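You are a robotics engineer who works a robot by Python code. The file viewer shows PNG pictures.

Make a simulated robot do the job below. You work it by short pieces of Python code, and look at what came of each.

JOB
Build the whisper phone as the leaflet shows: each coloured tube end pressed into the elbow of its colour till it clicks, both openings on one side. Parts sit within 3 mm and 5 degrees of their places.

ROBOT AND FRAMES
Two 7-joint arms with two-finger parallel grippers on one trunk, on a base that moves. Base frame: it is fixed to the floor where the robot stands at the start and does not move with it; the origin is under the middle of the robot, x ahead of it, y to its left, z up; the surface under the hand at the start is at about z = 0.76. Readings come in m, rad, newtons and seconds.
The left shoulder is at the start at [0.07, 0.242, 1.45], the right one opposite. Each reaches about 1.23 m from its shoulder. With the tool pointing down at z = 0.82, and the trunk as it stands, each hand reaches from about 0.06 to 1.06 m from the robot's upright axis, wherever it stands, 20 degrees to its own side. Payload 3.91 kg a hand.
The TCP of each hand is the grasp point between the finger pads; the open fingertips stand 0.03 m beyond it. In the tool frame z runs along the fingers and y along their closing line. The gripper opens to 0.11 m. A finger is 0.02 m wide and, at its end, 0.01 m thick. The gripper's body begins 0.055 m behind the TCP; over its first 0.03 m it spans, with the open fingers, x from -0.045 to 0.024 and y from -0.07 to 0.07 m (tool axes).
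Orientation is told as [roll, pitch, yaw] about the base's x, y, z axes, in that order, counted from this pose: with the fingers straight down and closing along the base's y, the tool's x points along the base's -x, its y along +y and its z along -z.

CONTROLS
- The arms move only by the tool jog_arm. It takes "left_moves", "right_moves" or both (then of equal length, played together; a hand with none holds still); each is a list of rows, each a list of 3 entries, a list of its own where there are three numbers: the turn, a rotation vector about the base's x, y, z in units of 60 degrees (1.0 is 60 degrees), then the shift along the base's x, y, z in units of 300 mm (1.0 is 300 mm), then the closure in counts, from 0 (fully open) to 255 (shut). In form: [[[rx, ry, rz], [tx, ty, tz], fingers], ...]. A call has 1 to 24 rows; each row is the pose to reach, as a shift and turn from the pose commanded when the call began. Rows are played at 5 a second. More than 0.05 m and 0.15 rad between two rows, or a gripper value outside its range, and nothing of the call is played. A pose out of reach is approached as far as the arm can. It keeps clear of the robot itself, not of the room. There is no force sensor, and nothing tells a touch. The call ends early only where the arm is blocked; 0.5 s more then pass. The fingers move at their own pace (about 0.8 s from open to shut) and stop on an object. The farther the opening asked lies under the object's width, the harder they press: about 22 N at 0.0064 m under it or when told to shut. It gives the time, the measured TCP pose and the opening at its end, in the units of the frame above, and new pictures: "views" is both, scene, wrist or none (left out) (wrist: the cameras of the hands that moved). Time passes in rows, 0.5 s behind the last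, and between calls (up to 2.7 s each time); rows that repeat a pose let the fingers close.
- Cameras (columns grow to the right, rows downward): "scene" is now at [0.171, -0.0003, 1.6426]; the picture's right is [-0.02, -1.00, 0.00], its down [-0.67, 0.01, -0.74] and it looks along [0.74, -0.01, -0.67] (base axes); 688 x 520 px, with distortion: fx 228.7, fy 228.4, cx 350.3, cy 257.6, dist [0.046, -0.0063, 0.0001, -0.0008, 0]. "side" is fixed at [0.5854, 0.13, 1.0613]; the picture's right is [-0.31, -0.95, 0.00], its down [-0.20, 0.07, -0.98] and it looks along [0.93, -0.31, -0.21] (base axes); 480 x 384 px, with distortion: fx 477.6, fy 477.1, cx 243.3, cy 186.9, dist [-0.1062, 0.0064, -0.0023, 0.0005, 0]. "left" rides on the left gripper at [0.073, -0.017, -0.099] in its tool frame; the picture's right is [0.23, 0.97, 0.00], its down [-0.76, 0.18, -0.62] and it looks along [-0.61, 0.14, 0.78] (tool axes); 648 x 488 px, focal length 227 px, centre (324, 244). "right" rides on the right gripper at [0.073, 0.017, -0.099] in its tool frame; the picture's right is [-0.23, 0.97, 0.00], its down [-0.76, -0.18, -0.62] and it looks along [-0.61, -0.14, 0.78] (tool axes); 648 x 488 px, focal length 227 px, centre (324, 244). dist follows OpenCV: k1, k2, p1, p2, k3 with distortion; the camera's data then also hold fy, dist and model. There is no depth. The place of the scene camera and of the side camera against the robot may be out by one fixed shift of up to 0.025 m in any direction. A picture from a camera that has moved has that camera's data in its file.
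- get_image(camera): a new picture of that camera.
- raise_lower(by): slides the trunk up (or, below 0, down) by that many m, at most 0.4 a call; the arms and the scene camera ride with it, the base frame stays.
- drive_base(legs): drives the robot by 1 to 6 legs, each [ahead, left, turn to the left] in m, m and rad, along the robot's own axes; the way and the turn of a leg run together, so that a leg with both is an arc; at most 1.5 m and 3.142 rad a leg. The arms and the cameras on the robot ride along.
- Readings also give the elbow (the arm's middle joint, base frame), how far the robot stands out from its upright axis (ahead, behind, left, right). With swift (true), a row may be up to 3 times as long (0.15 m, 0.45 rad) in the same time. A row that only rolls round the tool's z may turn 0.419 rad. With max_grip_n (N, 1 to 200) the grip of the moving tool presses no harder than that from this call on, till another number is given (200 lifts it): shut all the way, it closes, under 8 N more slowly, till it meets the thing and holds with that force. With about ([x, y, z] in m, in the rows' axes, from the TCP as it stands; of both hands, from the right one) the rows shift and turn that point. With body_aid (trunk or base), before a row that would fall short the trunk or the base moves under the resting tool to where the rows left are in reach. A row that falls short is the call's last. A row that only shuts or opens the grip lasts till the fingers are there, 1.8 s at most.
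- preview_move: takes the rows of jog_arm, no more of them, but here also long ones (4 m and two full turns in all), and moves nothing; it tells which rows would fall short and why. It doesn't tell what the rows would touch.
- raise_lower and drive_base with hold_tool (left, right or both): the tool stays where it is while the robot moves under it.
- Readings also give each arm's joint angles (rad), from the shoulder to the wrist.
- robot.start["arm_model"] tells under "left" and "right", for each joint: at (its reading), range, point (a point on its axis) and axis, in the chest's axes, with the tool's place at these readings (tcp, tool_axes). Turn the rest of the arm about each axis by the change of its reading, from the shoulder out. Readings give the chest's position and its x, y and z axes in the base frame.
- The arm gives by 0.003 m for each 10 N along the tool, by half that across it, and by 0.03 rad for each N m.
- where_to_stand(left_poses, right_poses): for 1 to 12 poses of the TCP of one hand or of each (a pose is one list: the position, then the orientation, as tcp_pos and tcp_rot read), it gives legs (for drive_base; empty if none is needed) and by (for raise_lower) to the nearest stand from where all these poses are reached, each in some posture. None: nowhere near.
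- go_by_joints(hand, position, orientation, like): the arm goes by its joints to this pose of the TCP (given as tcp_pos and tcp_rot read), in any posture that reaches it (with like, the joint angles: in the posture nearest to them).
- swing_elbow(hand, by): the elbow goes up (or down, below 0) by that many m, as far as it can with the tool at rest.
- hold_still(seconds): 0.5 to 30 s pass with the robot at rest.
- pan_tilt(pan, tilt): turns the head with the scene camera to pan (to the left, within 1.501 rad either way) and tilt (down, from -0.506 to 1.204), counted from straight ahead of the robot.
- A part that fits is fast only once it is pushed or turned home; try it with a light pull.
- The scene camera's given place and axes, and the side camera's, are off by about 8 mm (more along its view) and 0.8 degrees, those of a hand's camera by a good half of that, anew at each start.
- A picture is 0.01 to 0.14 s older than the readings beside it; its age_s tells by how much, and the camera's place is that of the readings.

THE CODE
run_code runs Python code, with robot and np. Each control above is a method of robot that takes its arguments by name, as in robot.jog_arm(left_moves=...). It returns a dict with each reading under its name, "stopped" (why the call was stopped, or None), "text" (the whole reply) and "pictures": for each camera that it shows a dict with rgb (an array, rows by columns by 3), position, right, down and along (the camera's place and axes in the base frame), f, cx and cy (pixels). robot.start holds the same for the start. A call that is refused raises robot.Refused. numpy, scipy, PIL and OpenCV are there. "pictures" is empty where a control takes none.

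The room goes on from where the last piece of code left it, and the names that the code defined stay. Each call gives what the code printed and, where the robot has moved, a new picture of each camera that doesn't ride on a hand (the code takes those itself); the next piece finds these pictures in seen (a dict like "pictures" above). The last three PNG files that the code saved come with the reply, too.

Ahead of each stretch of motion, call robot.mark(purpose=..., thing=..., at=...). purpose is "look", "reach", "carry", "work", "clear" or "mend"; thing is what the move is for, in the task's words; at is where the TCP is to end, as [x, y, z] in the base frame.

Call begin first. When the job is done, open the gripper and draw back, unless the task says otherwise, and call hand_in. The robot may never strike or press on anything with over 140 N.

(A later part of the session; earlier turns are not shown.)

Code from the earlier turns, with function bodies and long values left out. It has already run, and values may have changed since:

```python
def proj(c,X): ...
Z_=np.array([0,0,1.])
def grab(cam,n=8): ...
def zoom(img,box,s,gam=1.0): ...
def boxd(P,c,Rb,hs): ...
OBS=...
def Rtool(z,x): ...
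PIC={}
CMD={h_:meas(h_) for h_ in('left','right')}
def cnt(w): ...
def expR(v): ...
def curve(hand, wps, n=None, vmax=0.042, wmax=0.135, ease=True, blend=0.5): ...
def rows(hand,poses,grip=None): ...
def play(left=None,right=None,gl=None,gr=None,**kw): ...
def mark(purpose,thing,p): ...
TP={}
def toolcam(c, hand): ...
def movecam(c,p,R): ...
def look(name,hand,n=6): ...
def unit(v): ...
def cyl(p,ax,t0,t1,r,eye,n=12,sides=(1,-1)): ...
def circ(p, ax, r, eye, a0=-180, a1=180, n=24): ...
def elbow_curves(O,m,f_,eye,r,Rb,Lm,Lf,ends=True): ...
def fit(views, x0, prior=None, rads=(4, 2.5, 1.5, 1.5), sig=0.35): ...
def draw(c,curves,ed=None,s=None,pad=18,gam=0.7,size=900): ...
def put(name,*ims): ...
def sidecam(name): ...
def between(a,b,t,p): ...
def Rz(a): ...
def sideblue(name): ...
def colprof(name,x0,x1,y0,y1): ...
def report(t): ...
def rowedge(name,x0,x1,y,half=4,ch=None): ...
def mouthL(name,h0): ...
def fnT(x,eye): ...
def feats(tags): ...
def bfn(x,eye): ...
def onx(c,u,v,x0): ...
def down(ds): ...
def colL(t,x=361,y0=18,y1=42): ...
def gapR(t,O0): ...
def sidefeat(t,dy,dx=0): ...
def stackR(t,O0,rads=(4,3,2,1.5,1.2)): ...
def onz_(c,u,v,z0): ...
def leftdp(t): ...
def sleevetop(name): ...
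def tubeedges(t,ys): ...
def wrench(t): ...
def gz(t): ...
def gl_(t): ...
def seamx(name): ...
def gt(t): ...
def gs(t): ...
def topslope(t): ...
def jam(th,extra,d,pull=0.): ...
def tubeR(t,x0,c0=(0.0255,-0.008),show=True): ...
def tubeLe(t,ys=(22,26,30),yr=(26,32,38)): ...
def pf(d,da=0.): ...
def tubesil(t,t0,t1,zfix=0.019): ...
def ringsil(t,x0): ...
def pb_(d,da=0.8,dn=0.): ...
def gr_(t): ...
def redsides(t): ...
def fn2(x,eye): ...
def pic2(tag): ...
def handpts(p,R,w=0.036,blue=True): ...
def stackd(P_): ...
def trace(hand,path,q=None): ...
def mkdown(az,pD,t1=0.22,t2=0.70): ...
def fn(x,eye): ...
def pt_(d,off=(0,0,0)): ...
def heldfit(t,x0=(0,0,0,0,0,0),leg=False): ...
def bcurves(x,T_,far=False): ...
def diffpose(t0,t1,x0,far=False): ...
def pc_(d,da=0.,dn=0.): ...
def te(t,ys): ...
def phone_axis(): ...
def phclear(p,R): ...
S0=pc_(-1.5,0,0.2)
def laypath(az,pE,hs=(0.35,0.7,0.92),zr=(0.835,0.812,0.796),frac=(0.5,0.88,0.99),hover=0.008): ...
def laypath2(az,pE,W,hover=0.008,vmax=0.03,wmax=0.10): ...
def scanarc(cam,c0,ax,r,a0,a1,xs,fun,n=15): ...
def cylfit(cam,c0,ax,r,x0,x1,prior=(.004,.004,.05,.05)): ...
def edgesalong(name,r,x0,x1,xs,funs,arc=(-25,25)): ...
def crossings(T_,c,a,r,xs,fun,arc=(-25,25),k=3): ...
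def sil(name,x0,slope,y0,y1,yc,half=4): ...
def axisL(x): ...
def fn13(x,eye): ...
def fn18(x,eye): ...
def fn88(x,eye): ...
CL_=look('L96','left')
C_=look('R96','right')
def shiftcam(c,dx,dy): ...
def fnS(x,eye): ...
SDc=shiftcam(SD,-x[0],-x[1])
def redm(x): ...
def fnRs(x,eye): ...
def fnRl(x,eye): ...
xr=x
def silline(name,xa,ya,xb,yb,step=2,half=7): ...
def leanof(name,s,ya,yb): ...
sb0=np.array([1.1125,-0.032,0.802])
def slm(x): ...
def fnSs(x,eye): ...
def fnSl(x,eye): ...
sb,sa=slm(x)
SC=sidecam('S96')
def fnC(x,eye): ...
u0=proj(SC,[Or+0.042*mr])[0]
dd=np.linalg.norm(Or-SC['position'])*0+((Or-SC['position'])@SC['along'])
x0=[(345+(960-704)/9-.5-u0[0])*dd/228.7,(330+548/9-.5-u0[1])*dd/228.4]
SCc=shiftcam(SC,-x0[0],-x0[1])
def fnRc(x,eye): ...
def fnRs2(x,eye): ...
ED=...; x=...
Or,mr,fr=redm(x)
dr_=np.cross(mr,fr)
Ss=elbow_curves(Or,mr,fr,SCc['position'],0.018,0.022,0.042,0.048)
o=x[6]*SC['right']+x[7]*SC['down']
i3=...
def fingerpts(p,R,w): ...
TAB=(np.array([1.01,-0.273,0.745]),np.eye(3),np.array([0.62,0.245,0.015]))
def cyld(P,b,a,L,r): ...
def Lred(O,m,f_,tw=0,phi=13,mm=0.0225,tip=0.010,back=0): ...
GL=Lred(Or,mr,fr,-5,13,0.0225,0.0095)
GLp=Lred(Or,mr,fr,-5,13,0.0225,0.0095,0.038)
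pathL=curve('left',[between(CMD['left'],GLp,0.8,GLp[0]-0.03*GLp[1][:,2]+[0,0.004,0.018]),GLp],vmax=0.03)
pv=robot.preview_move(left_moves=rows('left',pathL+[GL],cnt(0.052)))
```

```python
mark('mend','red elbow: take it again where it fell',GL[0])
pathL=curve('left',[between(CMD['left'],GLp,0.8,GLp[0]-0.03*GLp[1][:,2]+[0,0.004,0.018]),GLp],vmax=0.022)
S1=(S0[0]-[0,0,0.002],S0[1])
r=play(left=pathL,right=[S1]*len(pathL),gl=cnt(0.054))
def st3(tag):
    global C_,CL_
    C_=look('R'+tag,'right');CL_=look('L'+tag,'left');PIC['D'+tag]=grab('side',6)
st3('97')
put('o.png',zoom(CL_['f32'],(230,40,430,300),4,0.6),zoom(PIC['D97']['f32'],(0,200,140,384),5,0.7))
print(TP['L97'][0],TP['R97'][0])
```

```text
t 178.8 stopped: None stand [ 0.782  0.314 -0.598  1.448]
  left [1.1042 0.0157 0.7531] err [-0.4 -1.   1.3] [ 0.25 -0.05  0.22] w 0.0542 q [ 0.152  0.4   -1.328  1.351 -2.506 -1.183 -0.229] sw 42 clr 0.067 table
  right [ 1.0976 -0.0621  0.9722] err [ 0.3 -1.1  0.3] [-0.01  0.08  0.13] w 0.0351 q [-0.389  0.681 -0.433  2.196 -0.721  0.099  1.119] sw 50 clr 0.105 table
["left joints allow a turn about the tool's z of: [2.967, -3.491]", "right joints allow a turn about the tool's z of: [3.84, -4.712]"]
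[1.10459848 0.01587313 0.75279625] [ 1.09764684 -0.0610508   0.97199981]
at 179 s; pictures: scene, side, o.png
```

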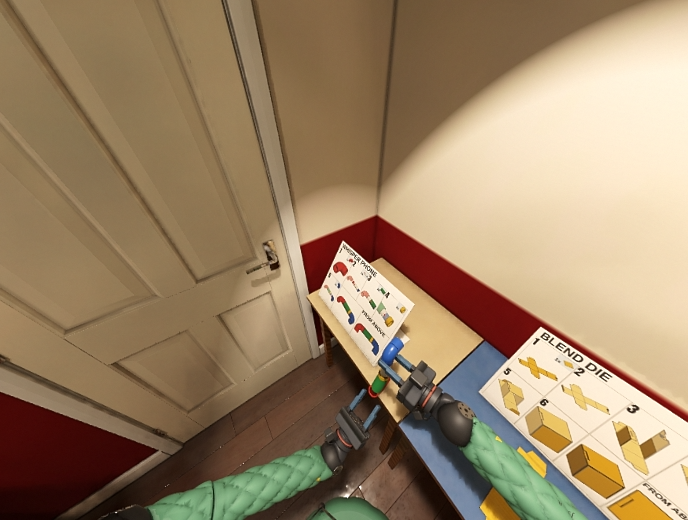

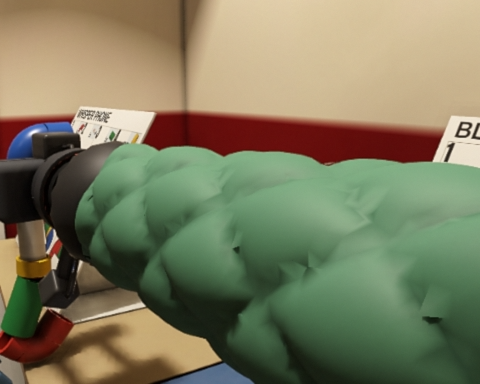

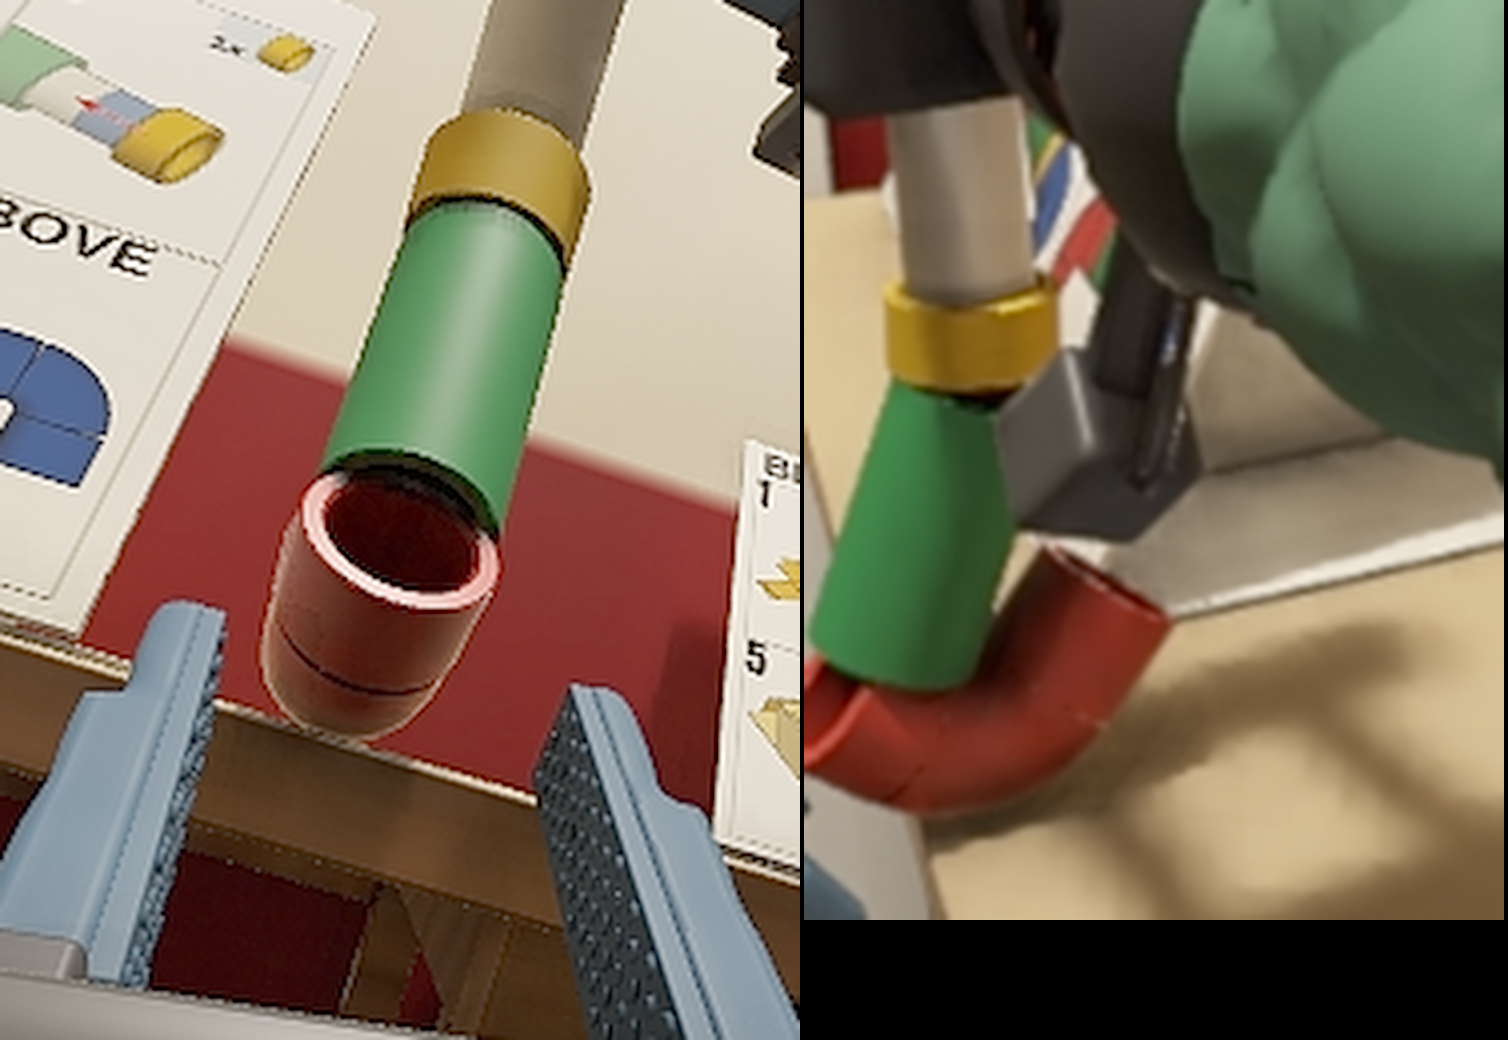

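```python
CL6=movecam(toolcam(PIC['L96'],'left'),*TP['L96']);CL7=CL_;SD7=shiftcam(sidecam('D97'),0.00673,0.00439)
def fnR7(x,eye):
    O,m,f_=redm(x);d=np.cross(m,f_);t=np.radians(np.linspace(-110,110,20))[:,None];t2=np.radians(np.linspace(-55,55,10))[:,None]
    return [O+0.042*m+r_*(-f_*np.cos(t)+d*np.sin(t)) for r_ in(0.0178,0.0143)]+cyl(O,m,0.023,0.038,0.018,eye,6)+[O+0.0218*m+0.018*(-f_*np.cos(t2)+d*np.sin(t2))]
def fnRs3(x,eye): return [c_+x[6]*Z_+x[7]*np.array([0,1,0]) for c_ in fnRs(x,eye)]
def fnRl3(x,eye): return [c_+x[8]*Z_+x[9]*np.array([1,0,0]) for c_ in fnRl(x,eye)]
xr2=np.r_[x[:6],0,0,0,0]
x,ED=fit([(CL7,fnR7,None),(CL6,fnRl3,None),(SD7,fnRs3,None)],xr2,prior=[.005,.005,.005,.06,.06,.06,.002,.002,.0007,.0007],rads=(3,2,1.5,1.5))
Or,mr,fr=redm(x);dr_=np.cross(mr,fr);print('red O',Or,'m',mr,'f',fr,'d',dr_,'lowest z',(Or+0.022*(mr+fr))[2]-0.022*np.hypot(mr[2],fr[2])-0.018)
i1=draw(CL7,fnR7(x,CL7['position'])+[np.array([[a_,-0.028,0.76] for a_ in np.linspace(1.08,1.15,6)])],ED[0],s=8)
def fnS7(x,eye):
    b,a=slm(x);return cyl(b,a,0.004,0.054,0.018,eye,14)+circ(b,a,0.0178,eye,-60,60,14)
def fnSs3(x,eye): return [c_+x[5]*Z_+x[6]*np.array([0,1,0]) for c_ in fnSs(x,eye)]
xs_,ED=fit([(CL7,fnS7,None),(CL6,fnS7,None),(SD7,fnSs3,None)],np.r_[sb-sb0,-0.017,-0.093,x[6],x[7]],prior=[.01,.01,.01,.1,.1,.001,.001],rads=(3,2,1.5,1.5))
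sb,sa=slm(xs_);print('sleeve bottom',sb,'axis',sa,np.degrees(np.arccos(sa[2])),'top',sb+0.062*sa)
put('o.png',i1,draw(CL7,fnS7(xs_,CL7['position']),ED[0],s=7))
```

```text
fit n 163 rms px 0.35 x(mm) [  0.72   1.52  -7.42 188.98 183.63  88.22  -2.83   1.05  -0.25  -1.24] sd [ 0.19  0.51  0.26  5.79 11.42  8.76  0.24  0.5   0.25  0.12]
red O [ 1.11761875 -0.0493646   0.7667043 ] m [-0.06908891  0.70316218  0.70766494] f [ 0.27088552 -0.66948548  0.69167205] d [ 0.96012903  0.23948305 -0.14422244] lowest z 0.7577197170897756
fit n 114 rms px 0.41 x(mm) [  1.92  -2.9   -0.55  -8.41 -82.75  -2.47   4.64] sd [0.1  0.32 0.12 3.08 6.79 0.22 0.31]
sleeve bottom [ 1.11442335 -0.03489904  0.80145123] axis [ 0.02161803 -0.4075843   0.91291166] 24.089125267533625 top [ 1.11576367 -0.06016927  0.85805176]
at 179 s; pictures: o.png
```

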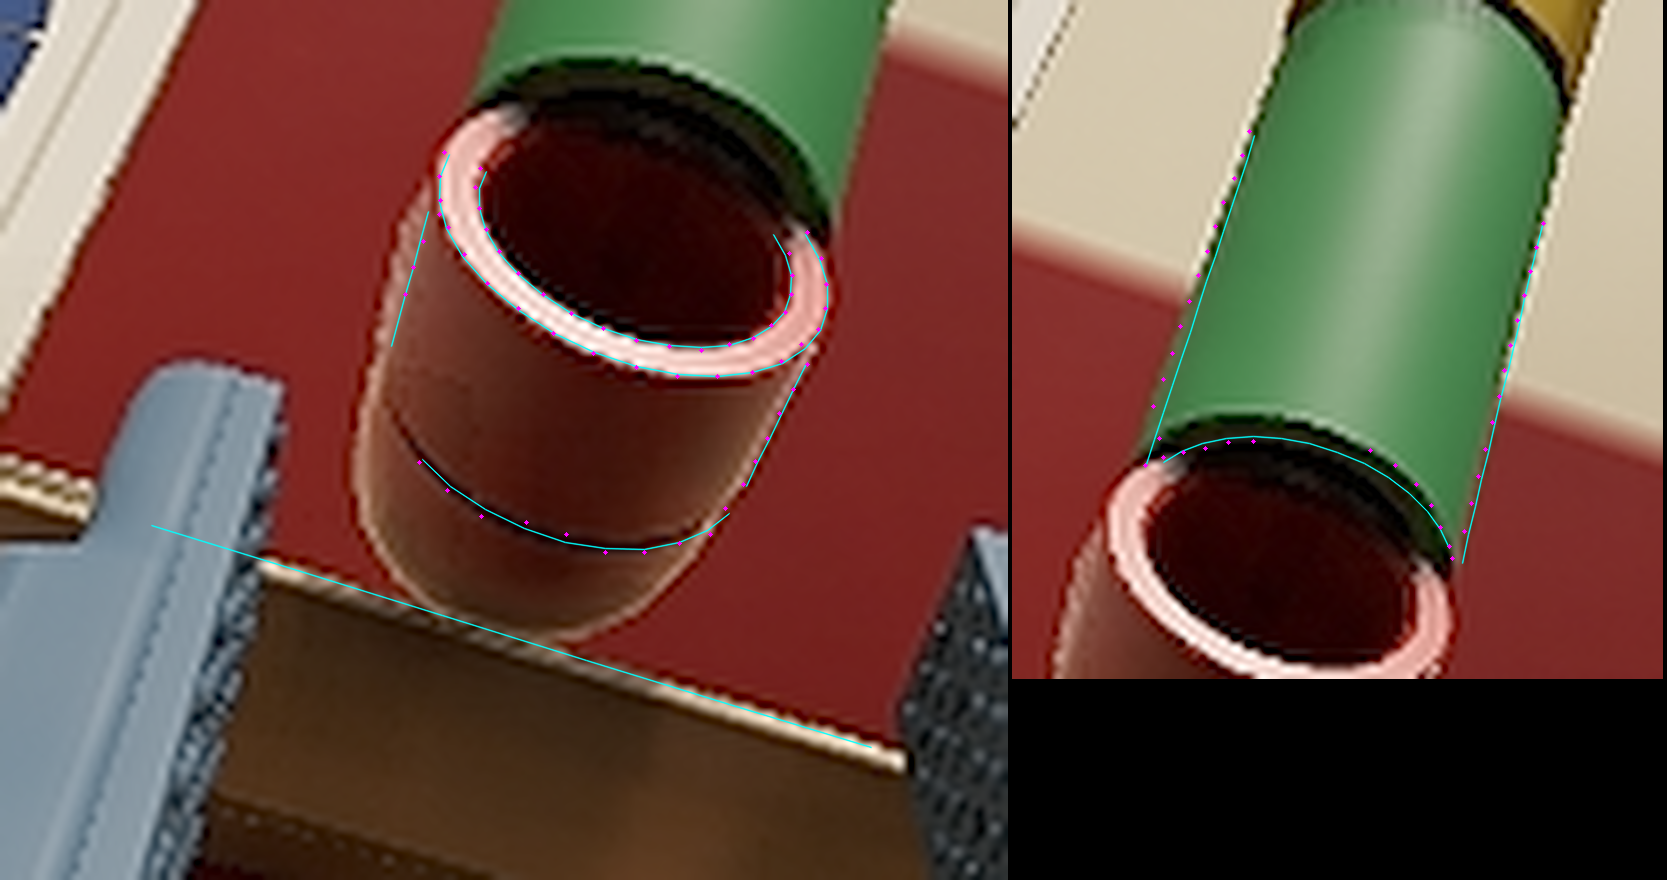

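```python
sb=np.array([1.1144,-0.0315,0.8008]);sa=unit(np.array([0.018,-0.412,0.911]))
GL=Lred(Or+[0,0,0.0007],mr,fr,-3,13,0.0225,0.010)
print(np.round(GL[0],4),np.round(GL[1],3),'table',[round(boxd(fingerpts(*GL,w),*TAB).min()*1e3,1) for w in(0.054,0.036)],'sleeve',round(cyld(fingerpts(*GL,0.0355),sb,sa,0.062,0.018)*1e3,1))
pathL=curve('left',[(GL[0]-0.018*GL[1][:,2]+[0,0,0.001],GL[1]),GL],vmax=0.012,blend=0.3)
print([round(min(boxd(fingerpts(*x,0.054),*TAB).min(),1)*1e3) for x in pathL]);print([round(min(cyld(fingerpts(*x,0.054),Or+0.02*mr,mr,0.022,0.018),cyld(fingerpts(*x,0.054),sb,sa,0.062,0.018))*1e3) for x in pathL])
mark('mend','red elbow: take it again where it fell',GL[0])
r=play(left=pathL,gl=cnt(0.048))
st3('98')
CL8=CL_
put('o.png',zoom(CL_['f32'],(230,40,430,320),4,0.6),zoom(PIC['D98']['f32'],(0,200,140,384),5,0.7))
print(TP['L98'][0],TP['R98'][0])
```

```text
[ 1.1115 -0.0171  0.7729] [[-0.018 -0.973  0.23 ]
 [ 0.532 -0.204 -0.822]
 [ 0.847  0.108  0.521]] table [np.float64(5.9), np.float64(6.1)] sleeve -1.6
[8, 8, 7, 6, 6]
[16, 11, 9, 7, 7]
t 180.1 stopped: None stand [ 0.782  0.313 -0.597  1.45 ]
  left [ 1.1095 -0.0166  0.773 ] err [-2.   0.5  0.1] [ 0.31 -0.   -0.35] w 0.0481 q [ 0.134  0.363 -1.272  1.388 -2.45  -1.114 -0.323] sw 35 clr 0.029 table
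  right [ 1.0984 -0.0624  0.9719] err [ 1.  -1.5  0. ] [-0.    0.07  0.13] w 0.0351 q [-0.387  0.681 -0.433  2.196 -0.721  0.099  1.119] sw 50 clr 0.107 table
["left joints allow a turn about the tool's z of: [2.793, -3.491]"]
[ 1.10968575 -0.01673556  0.7732481 ] [ 1.09822932 -0.06145334  0.97174513]
at 180 s; pictures: scene, side, o.png
```

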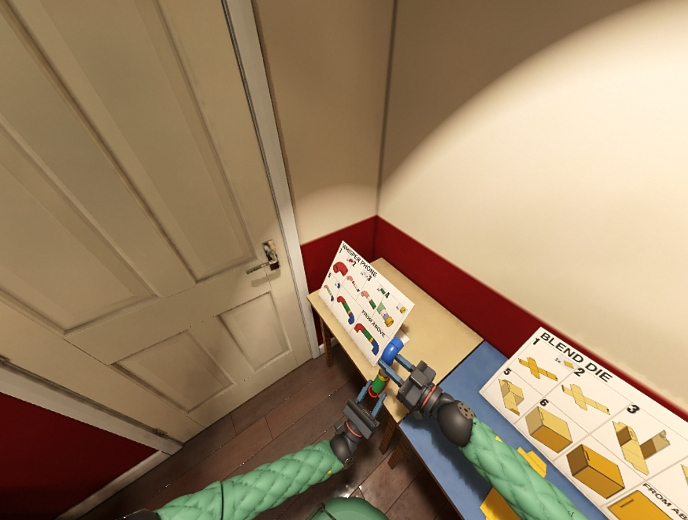

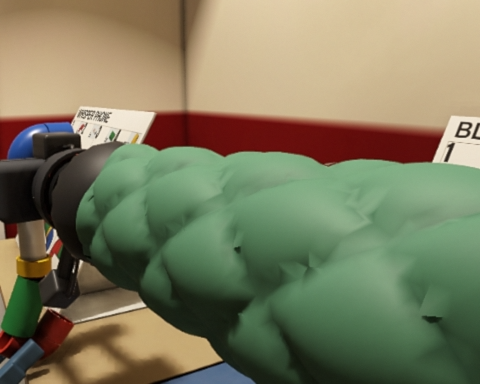

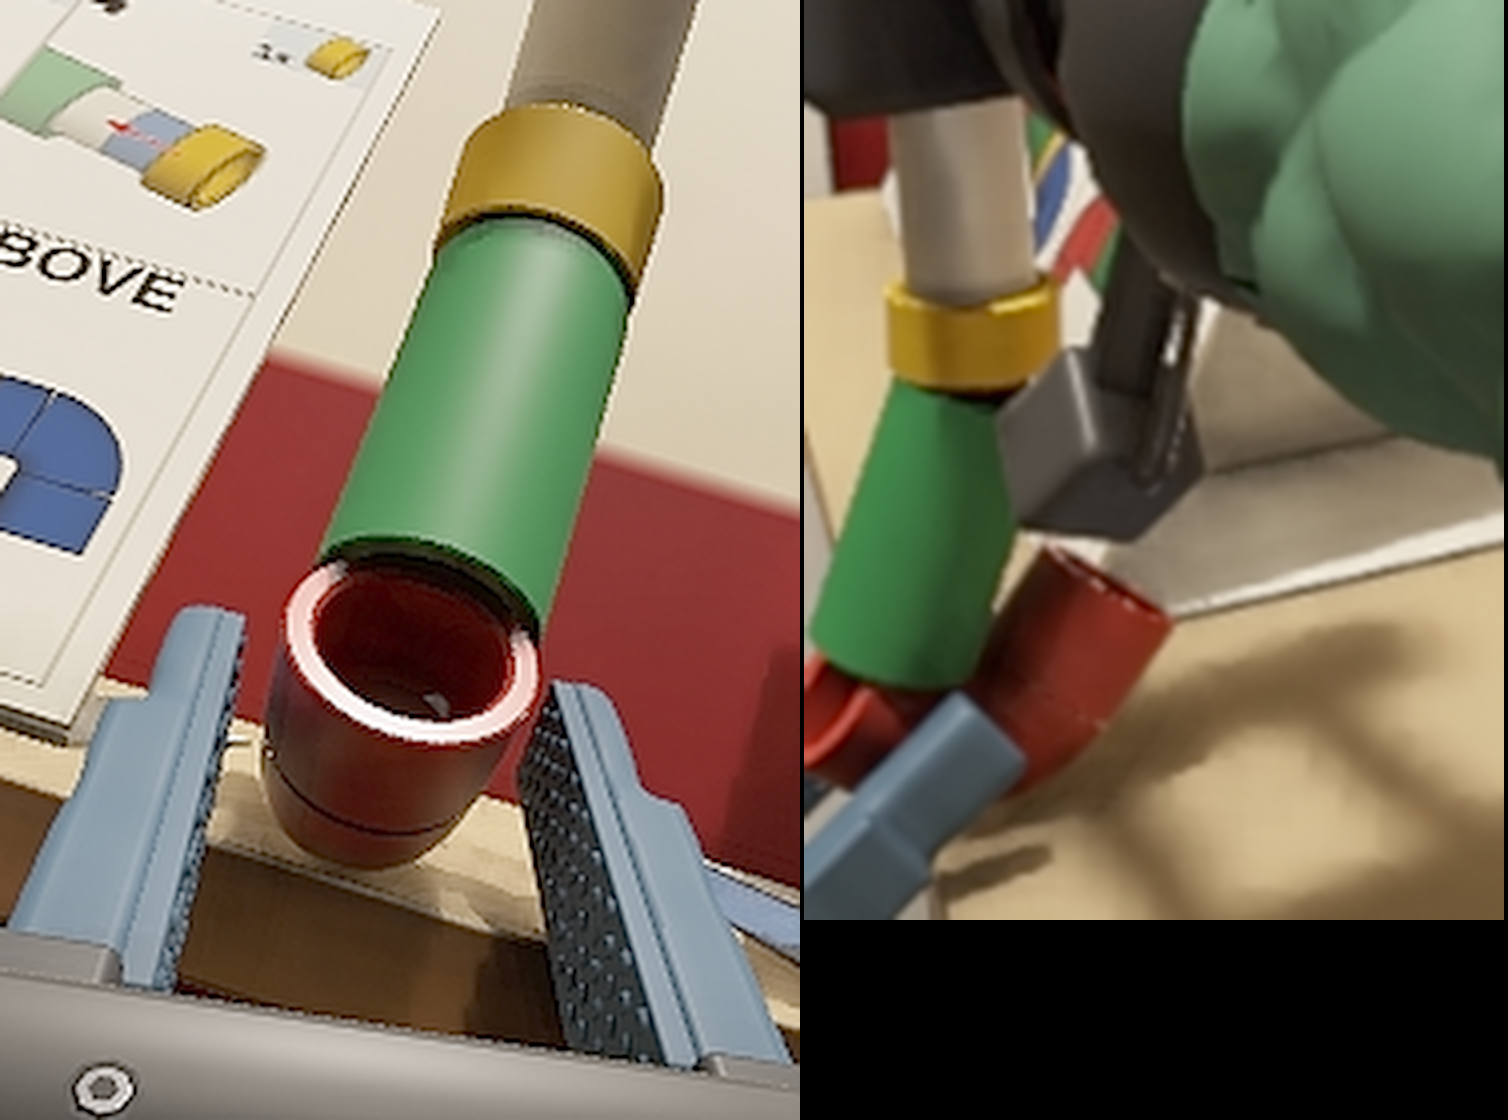

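```python
def fnR8(x,eye):
    O,m,f_=redm(x);d=np.cross(m,f_);t=np.radians(np.linspace(-110,110,20))[:,None];t2=np.radians(np.linspace(-55,55,10))[:,None]
    return [O+0.042*m+r_*(-f_*np.cos(t)+d*np.sin(t)) for r_ in(0.0178,0.0143)]+[min(cyl(O,m,0.023,0.038,0.018,eye,6),key=lambda c_:c_[:,0].mean())]+[O+0.0218*m+0.018*(-f_*np.cos(t2)+d*np.sin(t2))]
def off(fn_,i):
    return lambda x,eye:[c_+x[i:i+3] for c_ in fn_(x,eye)]
x0=np.r_[x[:6],np.zeros(6)]
x,ED=fit([(CL8,fnR8,None),(CL7,off(fnR8,6),None),(SD7,off(fnRs,9),None)],x0,prior=[.005,.005,.005,.06,.06,.06,.0007,.0007,.0007,.001,.002,.003],rads=(3,2,1.5,1.5))
Or,mr,fr=redm(x);dr_=np.cross(mr,fr);print('red O',Or,'m',mr,'f',fr,'d',dr_);xr8=x
p8L,R8L=TP['L98'];print('in tool: seam centre',R8L.T@(Or+0.022*mr-p8L),'m',R8L.T@mr,'f',R8L.T@fr)
i1=draw(CL8,fnR8(x,CL8['position']),ED[0],s=8)
def fnS7(x,eye):
    b,a=slm(x);return cyl(b,a,0.004,0.054,0.018,eye,14)+circ(b+0.0004*a,a,0.018,eye,-60,60,14)
xs_,ED=fit([(CL8,fnS7,None),(CL7,off(fnS7,5),None),(SD7,off(fnSs,8),None)],np.r_[sb-sb0+[0,0.001,0.0005],-0.012,-0.09,x[6:12]],prior=[.01,.01,.01,.1,.1,.0005,.0005,.0005,.001,.001,.001],rads=(2,1.5,1.5))
sb,sa=slm(xs_);print('sleeve bottom',sb,'axis',sa,np.degrees(np.arccos(sa[2])),'top',sb+0.062*sa, 'in tool',R8L.T@(sb-p8L))
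put('o.png',i1,draw(CL8,fnS7(xs_,CL8['position']),ED[0],s=6))
```

```text
fit n 170 rms px 0.29 x(mm) [ 6.2000e-01  4.5200e+00 -7.7100e+00  1.9185e+02  1.0964e+02  5.6080e+01
  1.1400e+00 -2.6000e-01  5.0000e-02  4.8000e-01 -2.2500e+00 -6.5000e-01] sd [0.16 0.34 0.16 3.8  9.11 6.41 0.07 0.47 0.09 0.89 0.39 0.52]
red O [ 1.11751981 -0.04636274  0.76641456] m [-0.09119963  0.70436079  0.70395916] f [ 0.19521834 -0.6805434   0.70622268] d [ 0.97651033  0.20183298 -0.07543884]
in tool: seam centre [-0.00018353 -0.00195372  0.01745529] m [ 0.97077406  0.02387565 -0.2388047 ] f [0.23836346 0.01991768 0.97097175]
fit n 122 rms px 0.2 x(mm) [ 1.990e+00  1.940e+00 -6.600e-01 -2.366e+01 -8.869e+01  1.030e+00
 -7.500e-01  1.200e-01 -2.200e-01 -3.000e-02 -1.950e+00] sd [0.06 0.41 0.17 1.71 6.88 0.07 0.38 0.15 0.86 0.33 0.51]
sleeve bottom [ 1.11449024 -0.03005801  0.80134322] axis [ 0.00641394 -0.41303557  0.91069231] 24.39880069103 top [ 1.11488791 -0.05566621  0.85780614] in tool [0.01677576 0.00094884 0.02660037]
at 180 s; pictures: o.png
```

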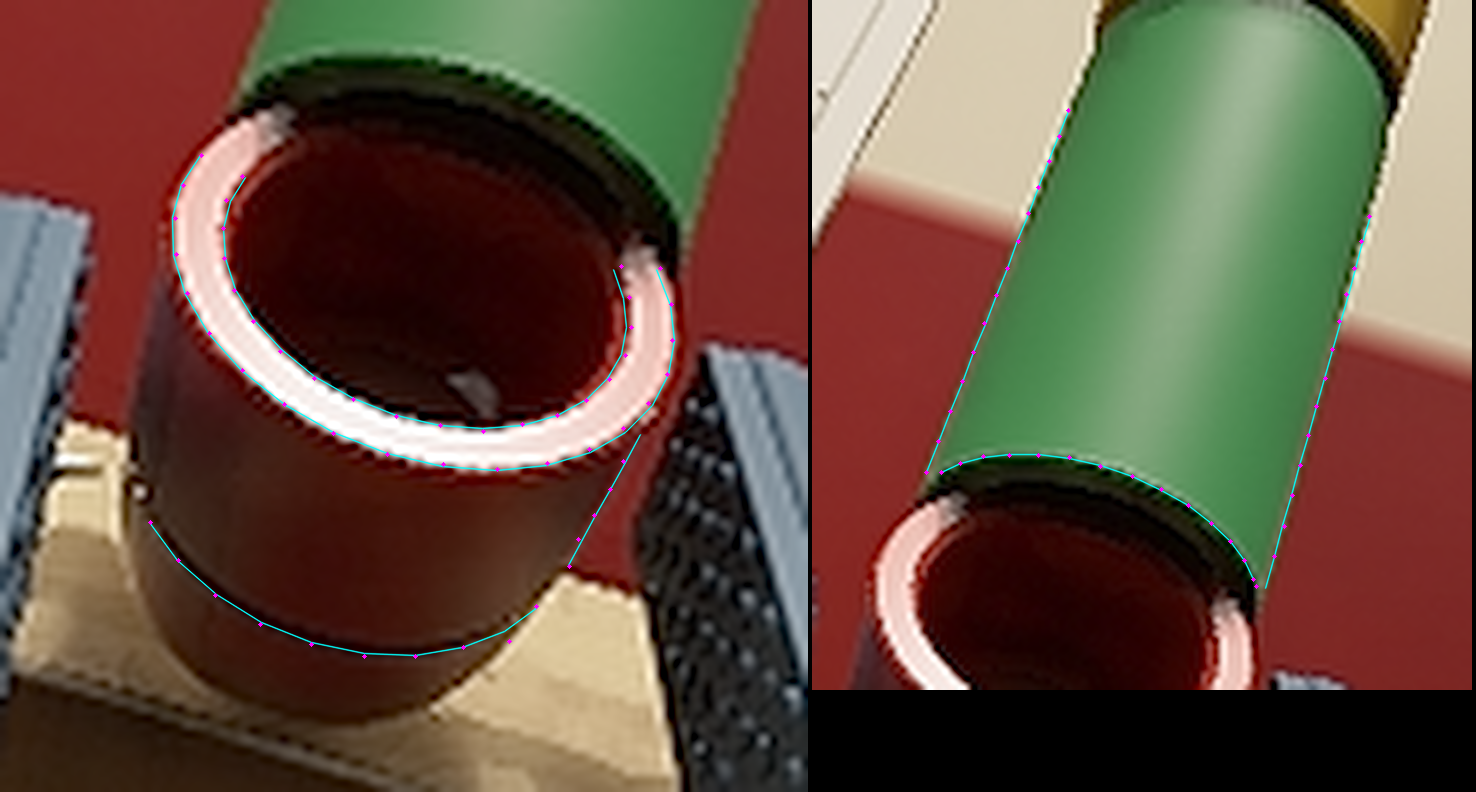

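```python
pL_,RL_=CMD['left'];GL2=(pL_+RL_@np.array([0,-0.0021,-0.002]),RL_)
mark('mend','red elbow: grip it',GL2[0])
r=play(left=[GL2,GL2,GL2],gl=[cnt(0.048),cnt(0.042),255],max_grip_n=7)
st3('99')
put('o.png',zoom(CL_['f32'],(230,40,430,320),4,0.6),zoom(PIC['D99']['f32'],(0,200,140,384),5,0.7))
print(TP['L99'][0],TP['R99'][0])
```

```text
t 181.8 stopped: None stand [ 0.782  0.313 -0.598  1.45 ]
  left [ 1.1104 -0.0145  0.772 ] err [-2.7  0.5  0.4] [ 0.02 -0.01 -0.  ] w 0.0358 q [ 0.131  0.363 -1.269  1.386 -2.449 -1.119 -0.326] sw 35 clr 0.03 table
  right [ 1.0982 -0.0622  0.972 ] err [ 0.8 -1.2  0.1] [0.04 0.11 0.07] w 0.0351 q [-0.387  0.681 -0.433  2.196 -0.721  0.099  1.119] sw 50 clr 0.107 table
["left joints allow a turn about the tool's z of: [2.793, -3.491]"]
[ 1.11091451 -0.01502888  0.77261291] [ 1.09807419 -0.06120791  0.97185072]
at 182 s; pictures: scene, side, o.png
```

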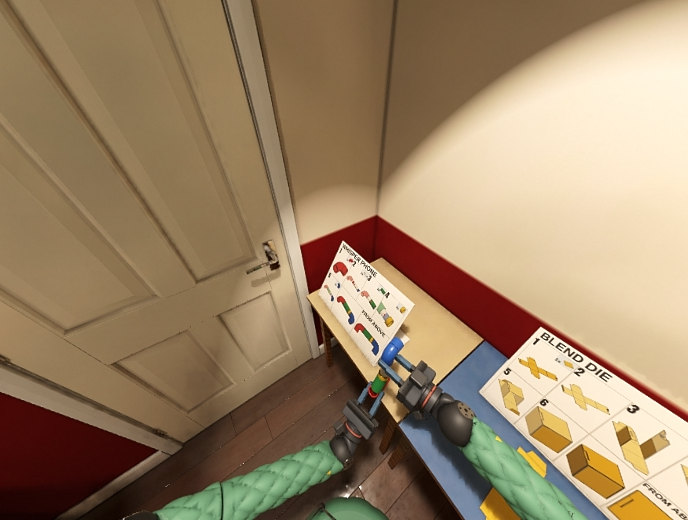

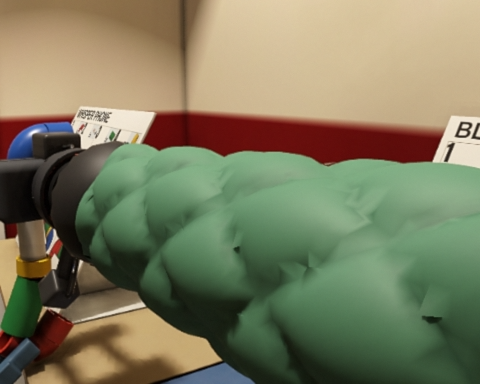

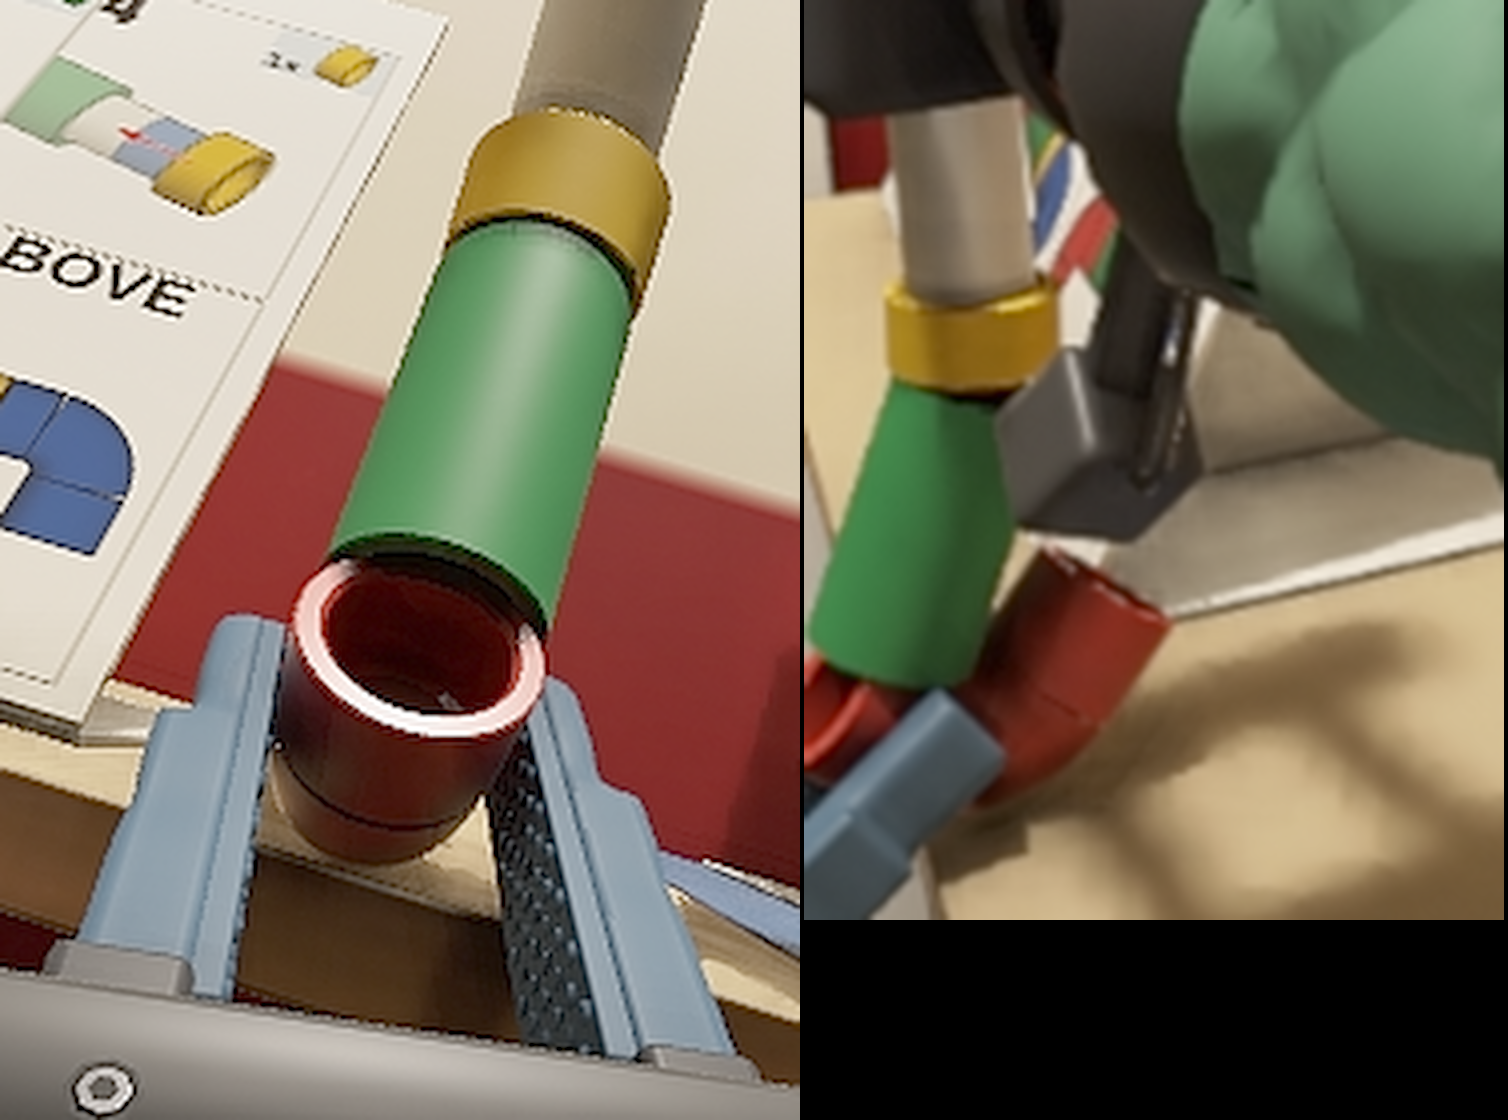

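```python
CL9=CL_;CR9=C_;SD9=shiftcam(sidecam('D99'),0.00673,0.00439)
pR,RR=TP['R99']
def tubem(x):
    return pR+RR@np.array([0.0111,x[0],0.0182+x[1]]),RR@unit(np.array([1,x[2],x[3]]))
def fTr(x,eye): c,a=tubem(x);return cyl(c,a,0.006,0.07,0.0135,eye,14)
def fTl(x,eye): c,a=tubem(x);return [c_+x[4]*np.array([1,0,0]) for c_ in cyl(c,a,0.05,0.074,0.0135,eye,10)]
def fTl6(x,eye): c,a=tubem(x);d=TP['R96'][0]-pR;return [c_+d+x[6]*np.array([1,0,0]) for c_ in cyl(c,a,0.005,0.074,0.0135,eye,16)]
def fTs(x,eye): c,a=tubem(x);return [c_+x[5]*np.array([0,1,0]) for c_ in cyl(c,a,0.047,0.072,0.0135,eye,8)]
xt,ED=fit([(CR9,fTr,None),(CL9,fTl,None),(CL6,fTl6,None),(SD9,fTs,None)],[0,0,-0.008,-0.012,0,0,0],prior=[.001,.001,.03,.03,.002,.002,.002],rads=(3,2,1.5,1.5))
tc,ta=tubem(xt);tB=tc+0.100*ta;print('tube mouth',tc,'axis',ta,'end',tB,'end as left sees it',tB+[xt[4],xt[5],0])
xs_,ED=fit([(CL9,fnS7,None),(SD9,off(fnSs,5),None)],np.r_[sb-sb0,-0.022,-0.089,0,xt[5],-0.002],prior=[.003,.003,.003,.1,.1,.0005,.0005,.002],rads=(2,1.5,1.5))
sb,sa=slm(xs_);print('sleeve bottom',sb,'axis',sa,np.degrees(np.arccos(sa[2])),'top',sb+0.062*sa)
def fring(x,eye):
    c=np.array([1.1145,-0.0575,0.865])+x[:3];a=unit(np.array([x[3],x[4],1]));return cyl(c,a,0.002,0.014,0.0175,eye,5)+circ(c+0.0004*a,a,0.0175,eye,-70,70,12)+circ(c+0.0156*a,a,0.0175,eye,-70,70,12)
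xg,ED2=fit([(CL9,fring,None),(SD9,lambda x,eye:[c_+xs_[5:8] for c_ in fring(x,eye)],None)],np.zeros(5),prior=[.003,.003,.003,.05,.05],rads=(3,2,1.5))
print('ring bottom',np.array([1.1145,-0.0575,0.865])+xg[:3])
put('o.png',draw(CL9,fnS7(xs_,CL9['position'])+fring(xg,CL9['position'])+fTl(xt,CL9['position'])+circ(sb+0.062*sa,sa,0.018,CL9['position'],-90,90),s=5),draw(SD9,[c_+xs_[5:8] for c_ in fnSs(xs_,SD9['position'])+fring(xg,SD9['position'])+circ(sb+0.062*sa,sa,0.018,SD9['position'])+circ(tB,ta,0.0135,SD9['position'])],s=9))
```

```text
fit n 103 rms px 0.32 x(mm) [ -0.07   1.16 -14.11   1.15  -0.27   0.13  -1.14] sd [0.11 0.33 2.09 3.33 0.32 0.13 0.32]
tube mouth [ 1.1169579  -0.05761743  0.96051898] axis [-0.01274571  0.00905339 -0.99987778] end [ 1.11568333 -0.05671209  0.8605312 ] end as left sees it [ 1.11540882 -0.05658516  0.8605312 ]
fit n 77 rms px 0.2 x(mm) [ 2.400e+00  1.720e+00 -2.200e-01 -1.543e+01 -8.509e+01 -2.000e-02
  1.900e-01 -2.620e+00] sd [0.07 0.39 0.17 2.15 6.94 0.49 0.31 0.37]
sleeve bottom [ 1.1149012  -0.03027583  0.80178236] axis [ 0.01462551 -0.40975265  0.91207941] 24.205688428989326 top [ 1.11580798 -0.05568049  0.85833129]
fit n 67 rms px 0.48 x(mm) [  0.46   2.11  -0.06  31.12 -50.73] sd [ 0.11  0.14  0.16 10.98  7.95]
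ring bottom [ 1.11496067 -0.05539471  0.8649419 ]
at 182 s; pictures: o.png
```

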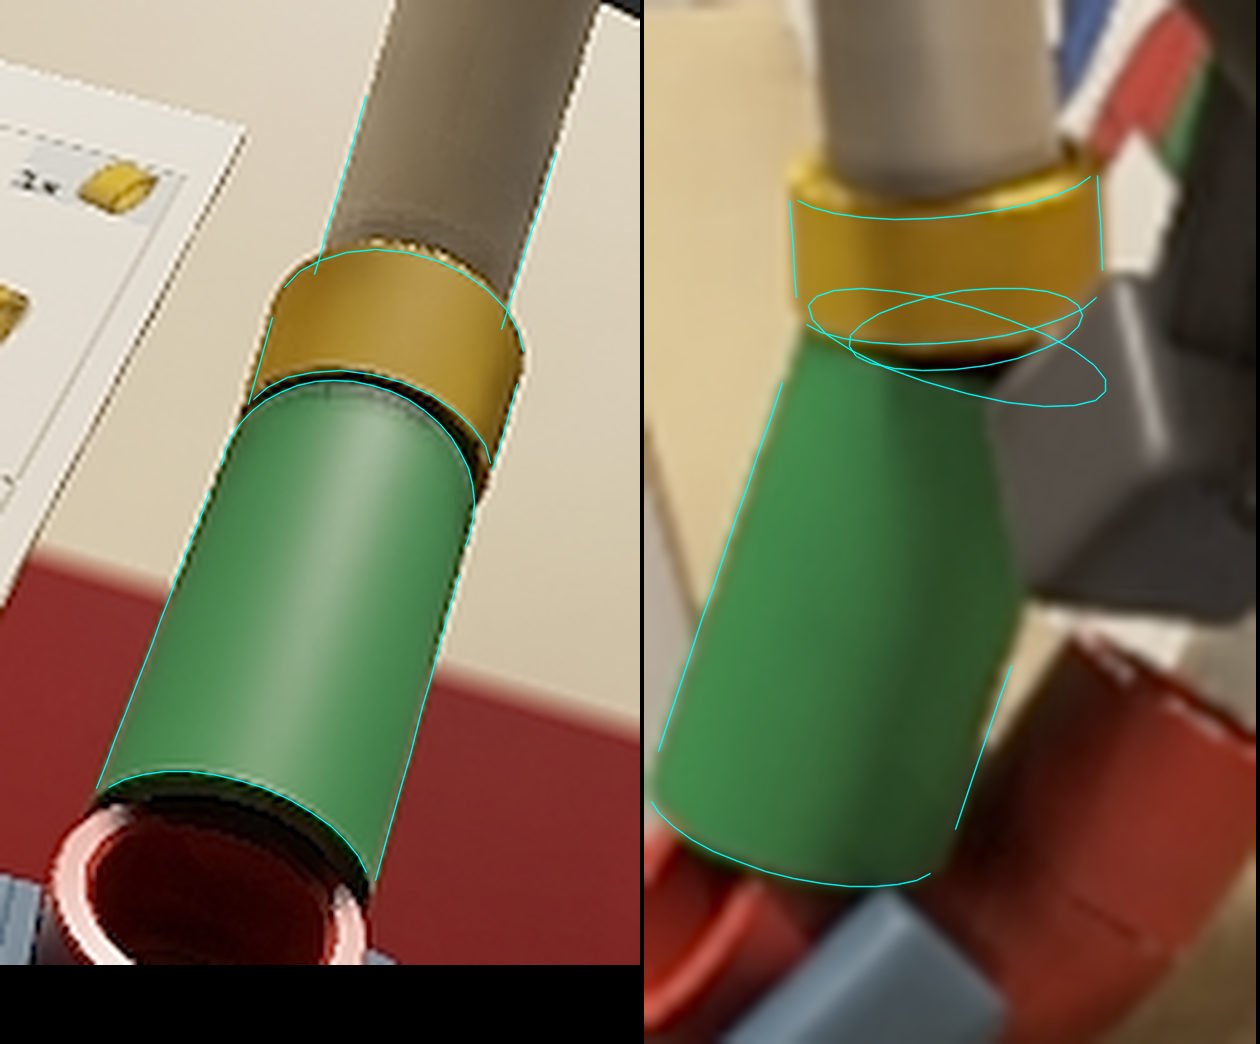

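```python
offR=pR-CMD['right'][0];Rc0=CMD['right'][1];pc0=CMD['right'][0]
nh=unit(np.array([0,1.,0])-sa*sa[1]);H=sb+0.062*sa+0.0142*nh;H[:2]=(tB+0.0135*np.array([0,1,0]))[:2]
rv=np.cross(ta,-sa);rv=unit(rv)*np.arccos(ta@-sa);h0=H[2]-tB[2];print(H,h0,np.degrees(rv))
def tin(t,h,c=0.):
    Q=expR(rv*t);return (H-offR+Q@(pc0-(H-offR))+Q@ta*(h-h0)-c*nh,Q@Rc0)
seq=[(0.03,.0048,0),(0.13,.0052,0),(0.28,.0055,0),(0.45,.006,0),(0.62,.0066,0),(0.78,.0075,0),(0.91,.009,0),(0.98,.011,.0002),(1,.014,.0004),(1,.016,.0005)]
pth=[tin(*s) for s in seq]
trace('right',pth+[tin(1,0.042,0.0006)]);print(robot.preview_move(right_moves=rows('right',pth+[tin(1,0.042,0.0006)]))['text'][:200])
mark('mend','tube: put it back into the green sleeve',tin(1,0.042,0.0006)[0])
r=play(right=pth)
st3('100')
put('o.png',zoom(CL_['f32'],(230,20,450,320),3,0.6),zoom(PIC['D100']['f32'],(0,200,140,384),5,0.7),zoom(C_['f32'],(180,0,420,300),2,0.6))
```

```text
[ 1.11568333 -0.04321209  0.86414903] 0.003617823753574778 [23.66871018  0.17679518 -0.30011064]
[(49, 99, 'ta'), (49, 98, 'ta'), (49, 95, 'ta'), (49, 92, 'ta'), (49, 89, 'ta'), (49, 85, 'ta'), (49, 82, 'ta'), (49, 79, 'ta'), (49, 76, 'ta'), (49, 74, 'ta'), (46, 50, 'ta')] [-0.41  0.57 -0.36  2.04 -0.52  0.29  1.28]
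every row is in reach
t 184.1 stopped: None stand [ 0.782  0.313 -0.598  1.45 ]
  left [ 1.1103 -0.0146  0.772 ] err [-2.7  0.4  0.4] [ 0.02 -0.01 -0.  ] w 0.0358 q [ 0.131  0.363 -1.269  1.384 -2.449 -1.121 -0.326] sw 35 clr 0.031 table
  right [ 1.0974 -0.0997  0.9449] err [ 0.2 -1.8  0.7] [ 0.33 -0.    0.08] w 0.0351 q [-0.407  0.618 -0.344  2.087 -0.504  0.265  1.312] sw 49 clr 0.079 table
["right joints allow a turn about the tool's z of: [3.142, -4.887]"]
at 184 s; pictures: scene, side, o.png
```

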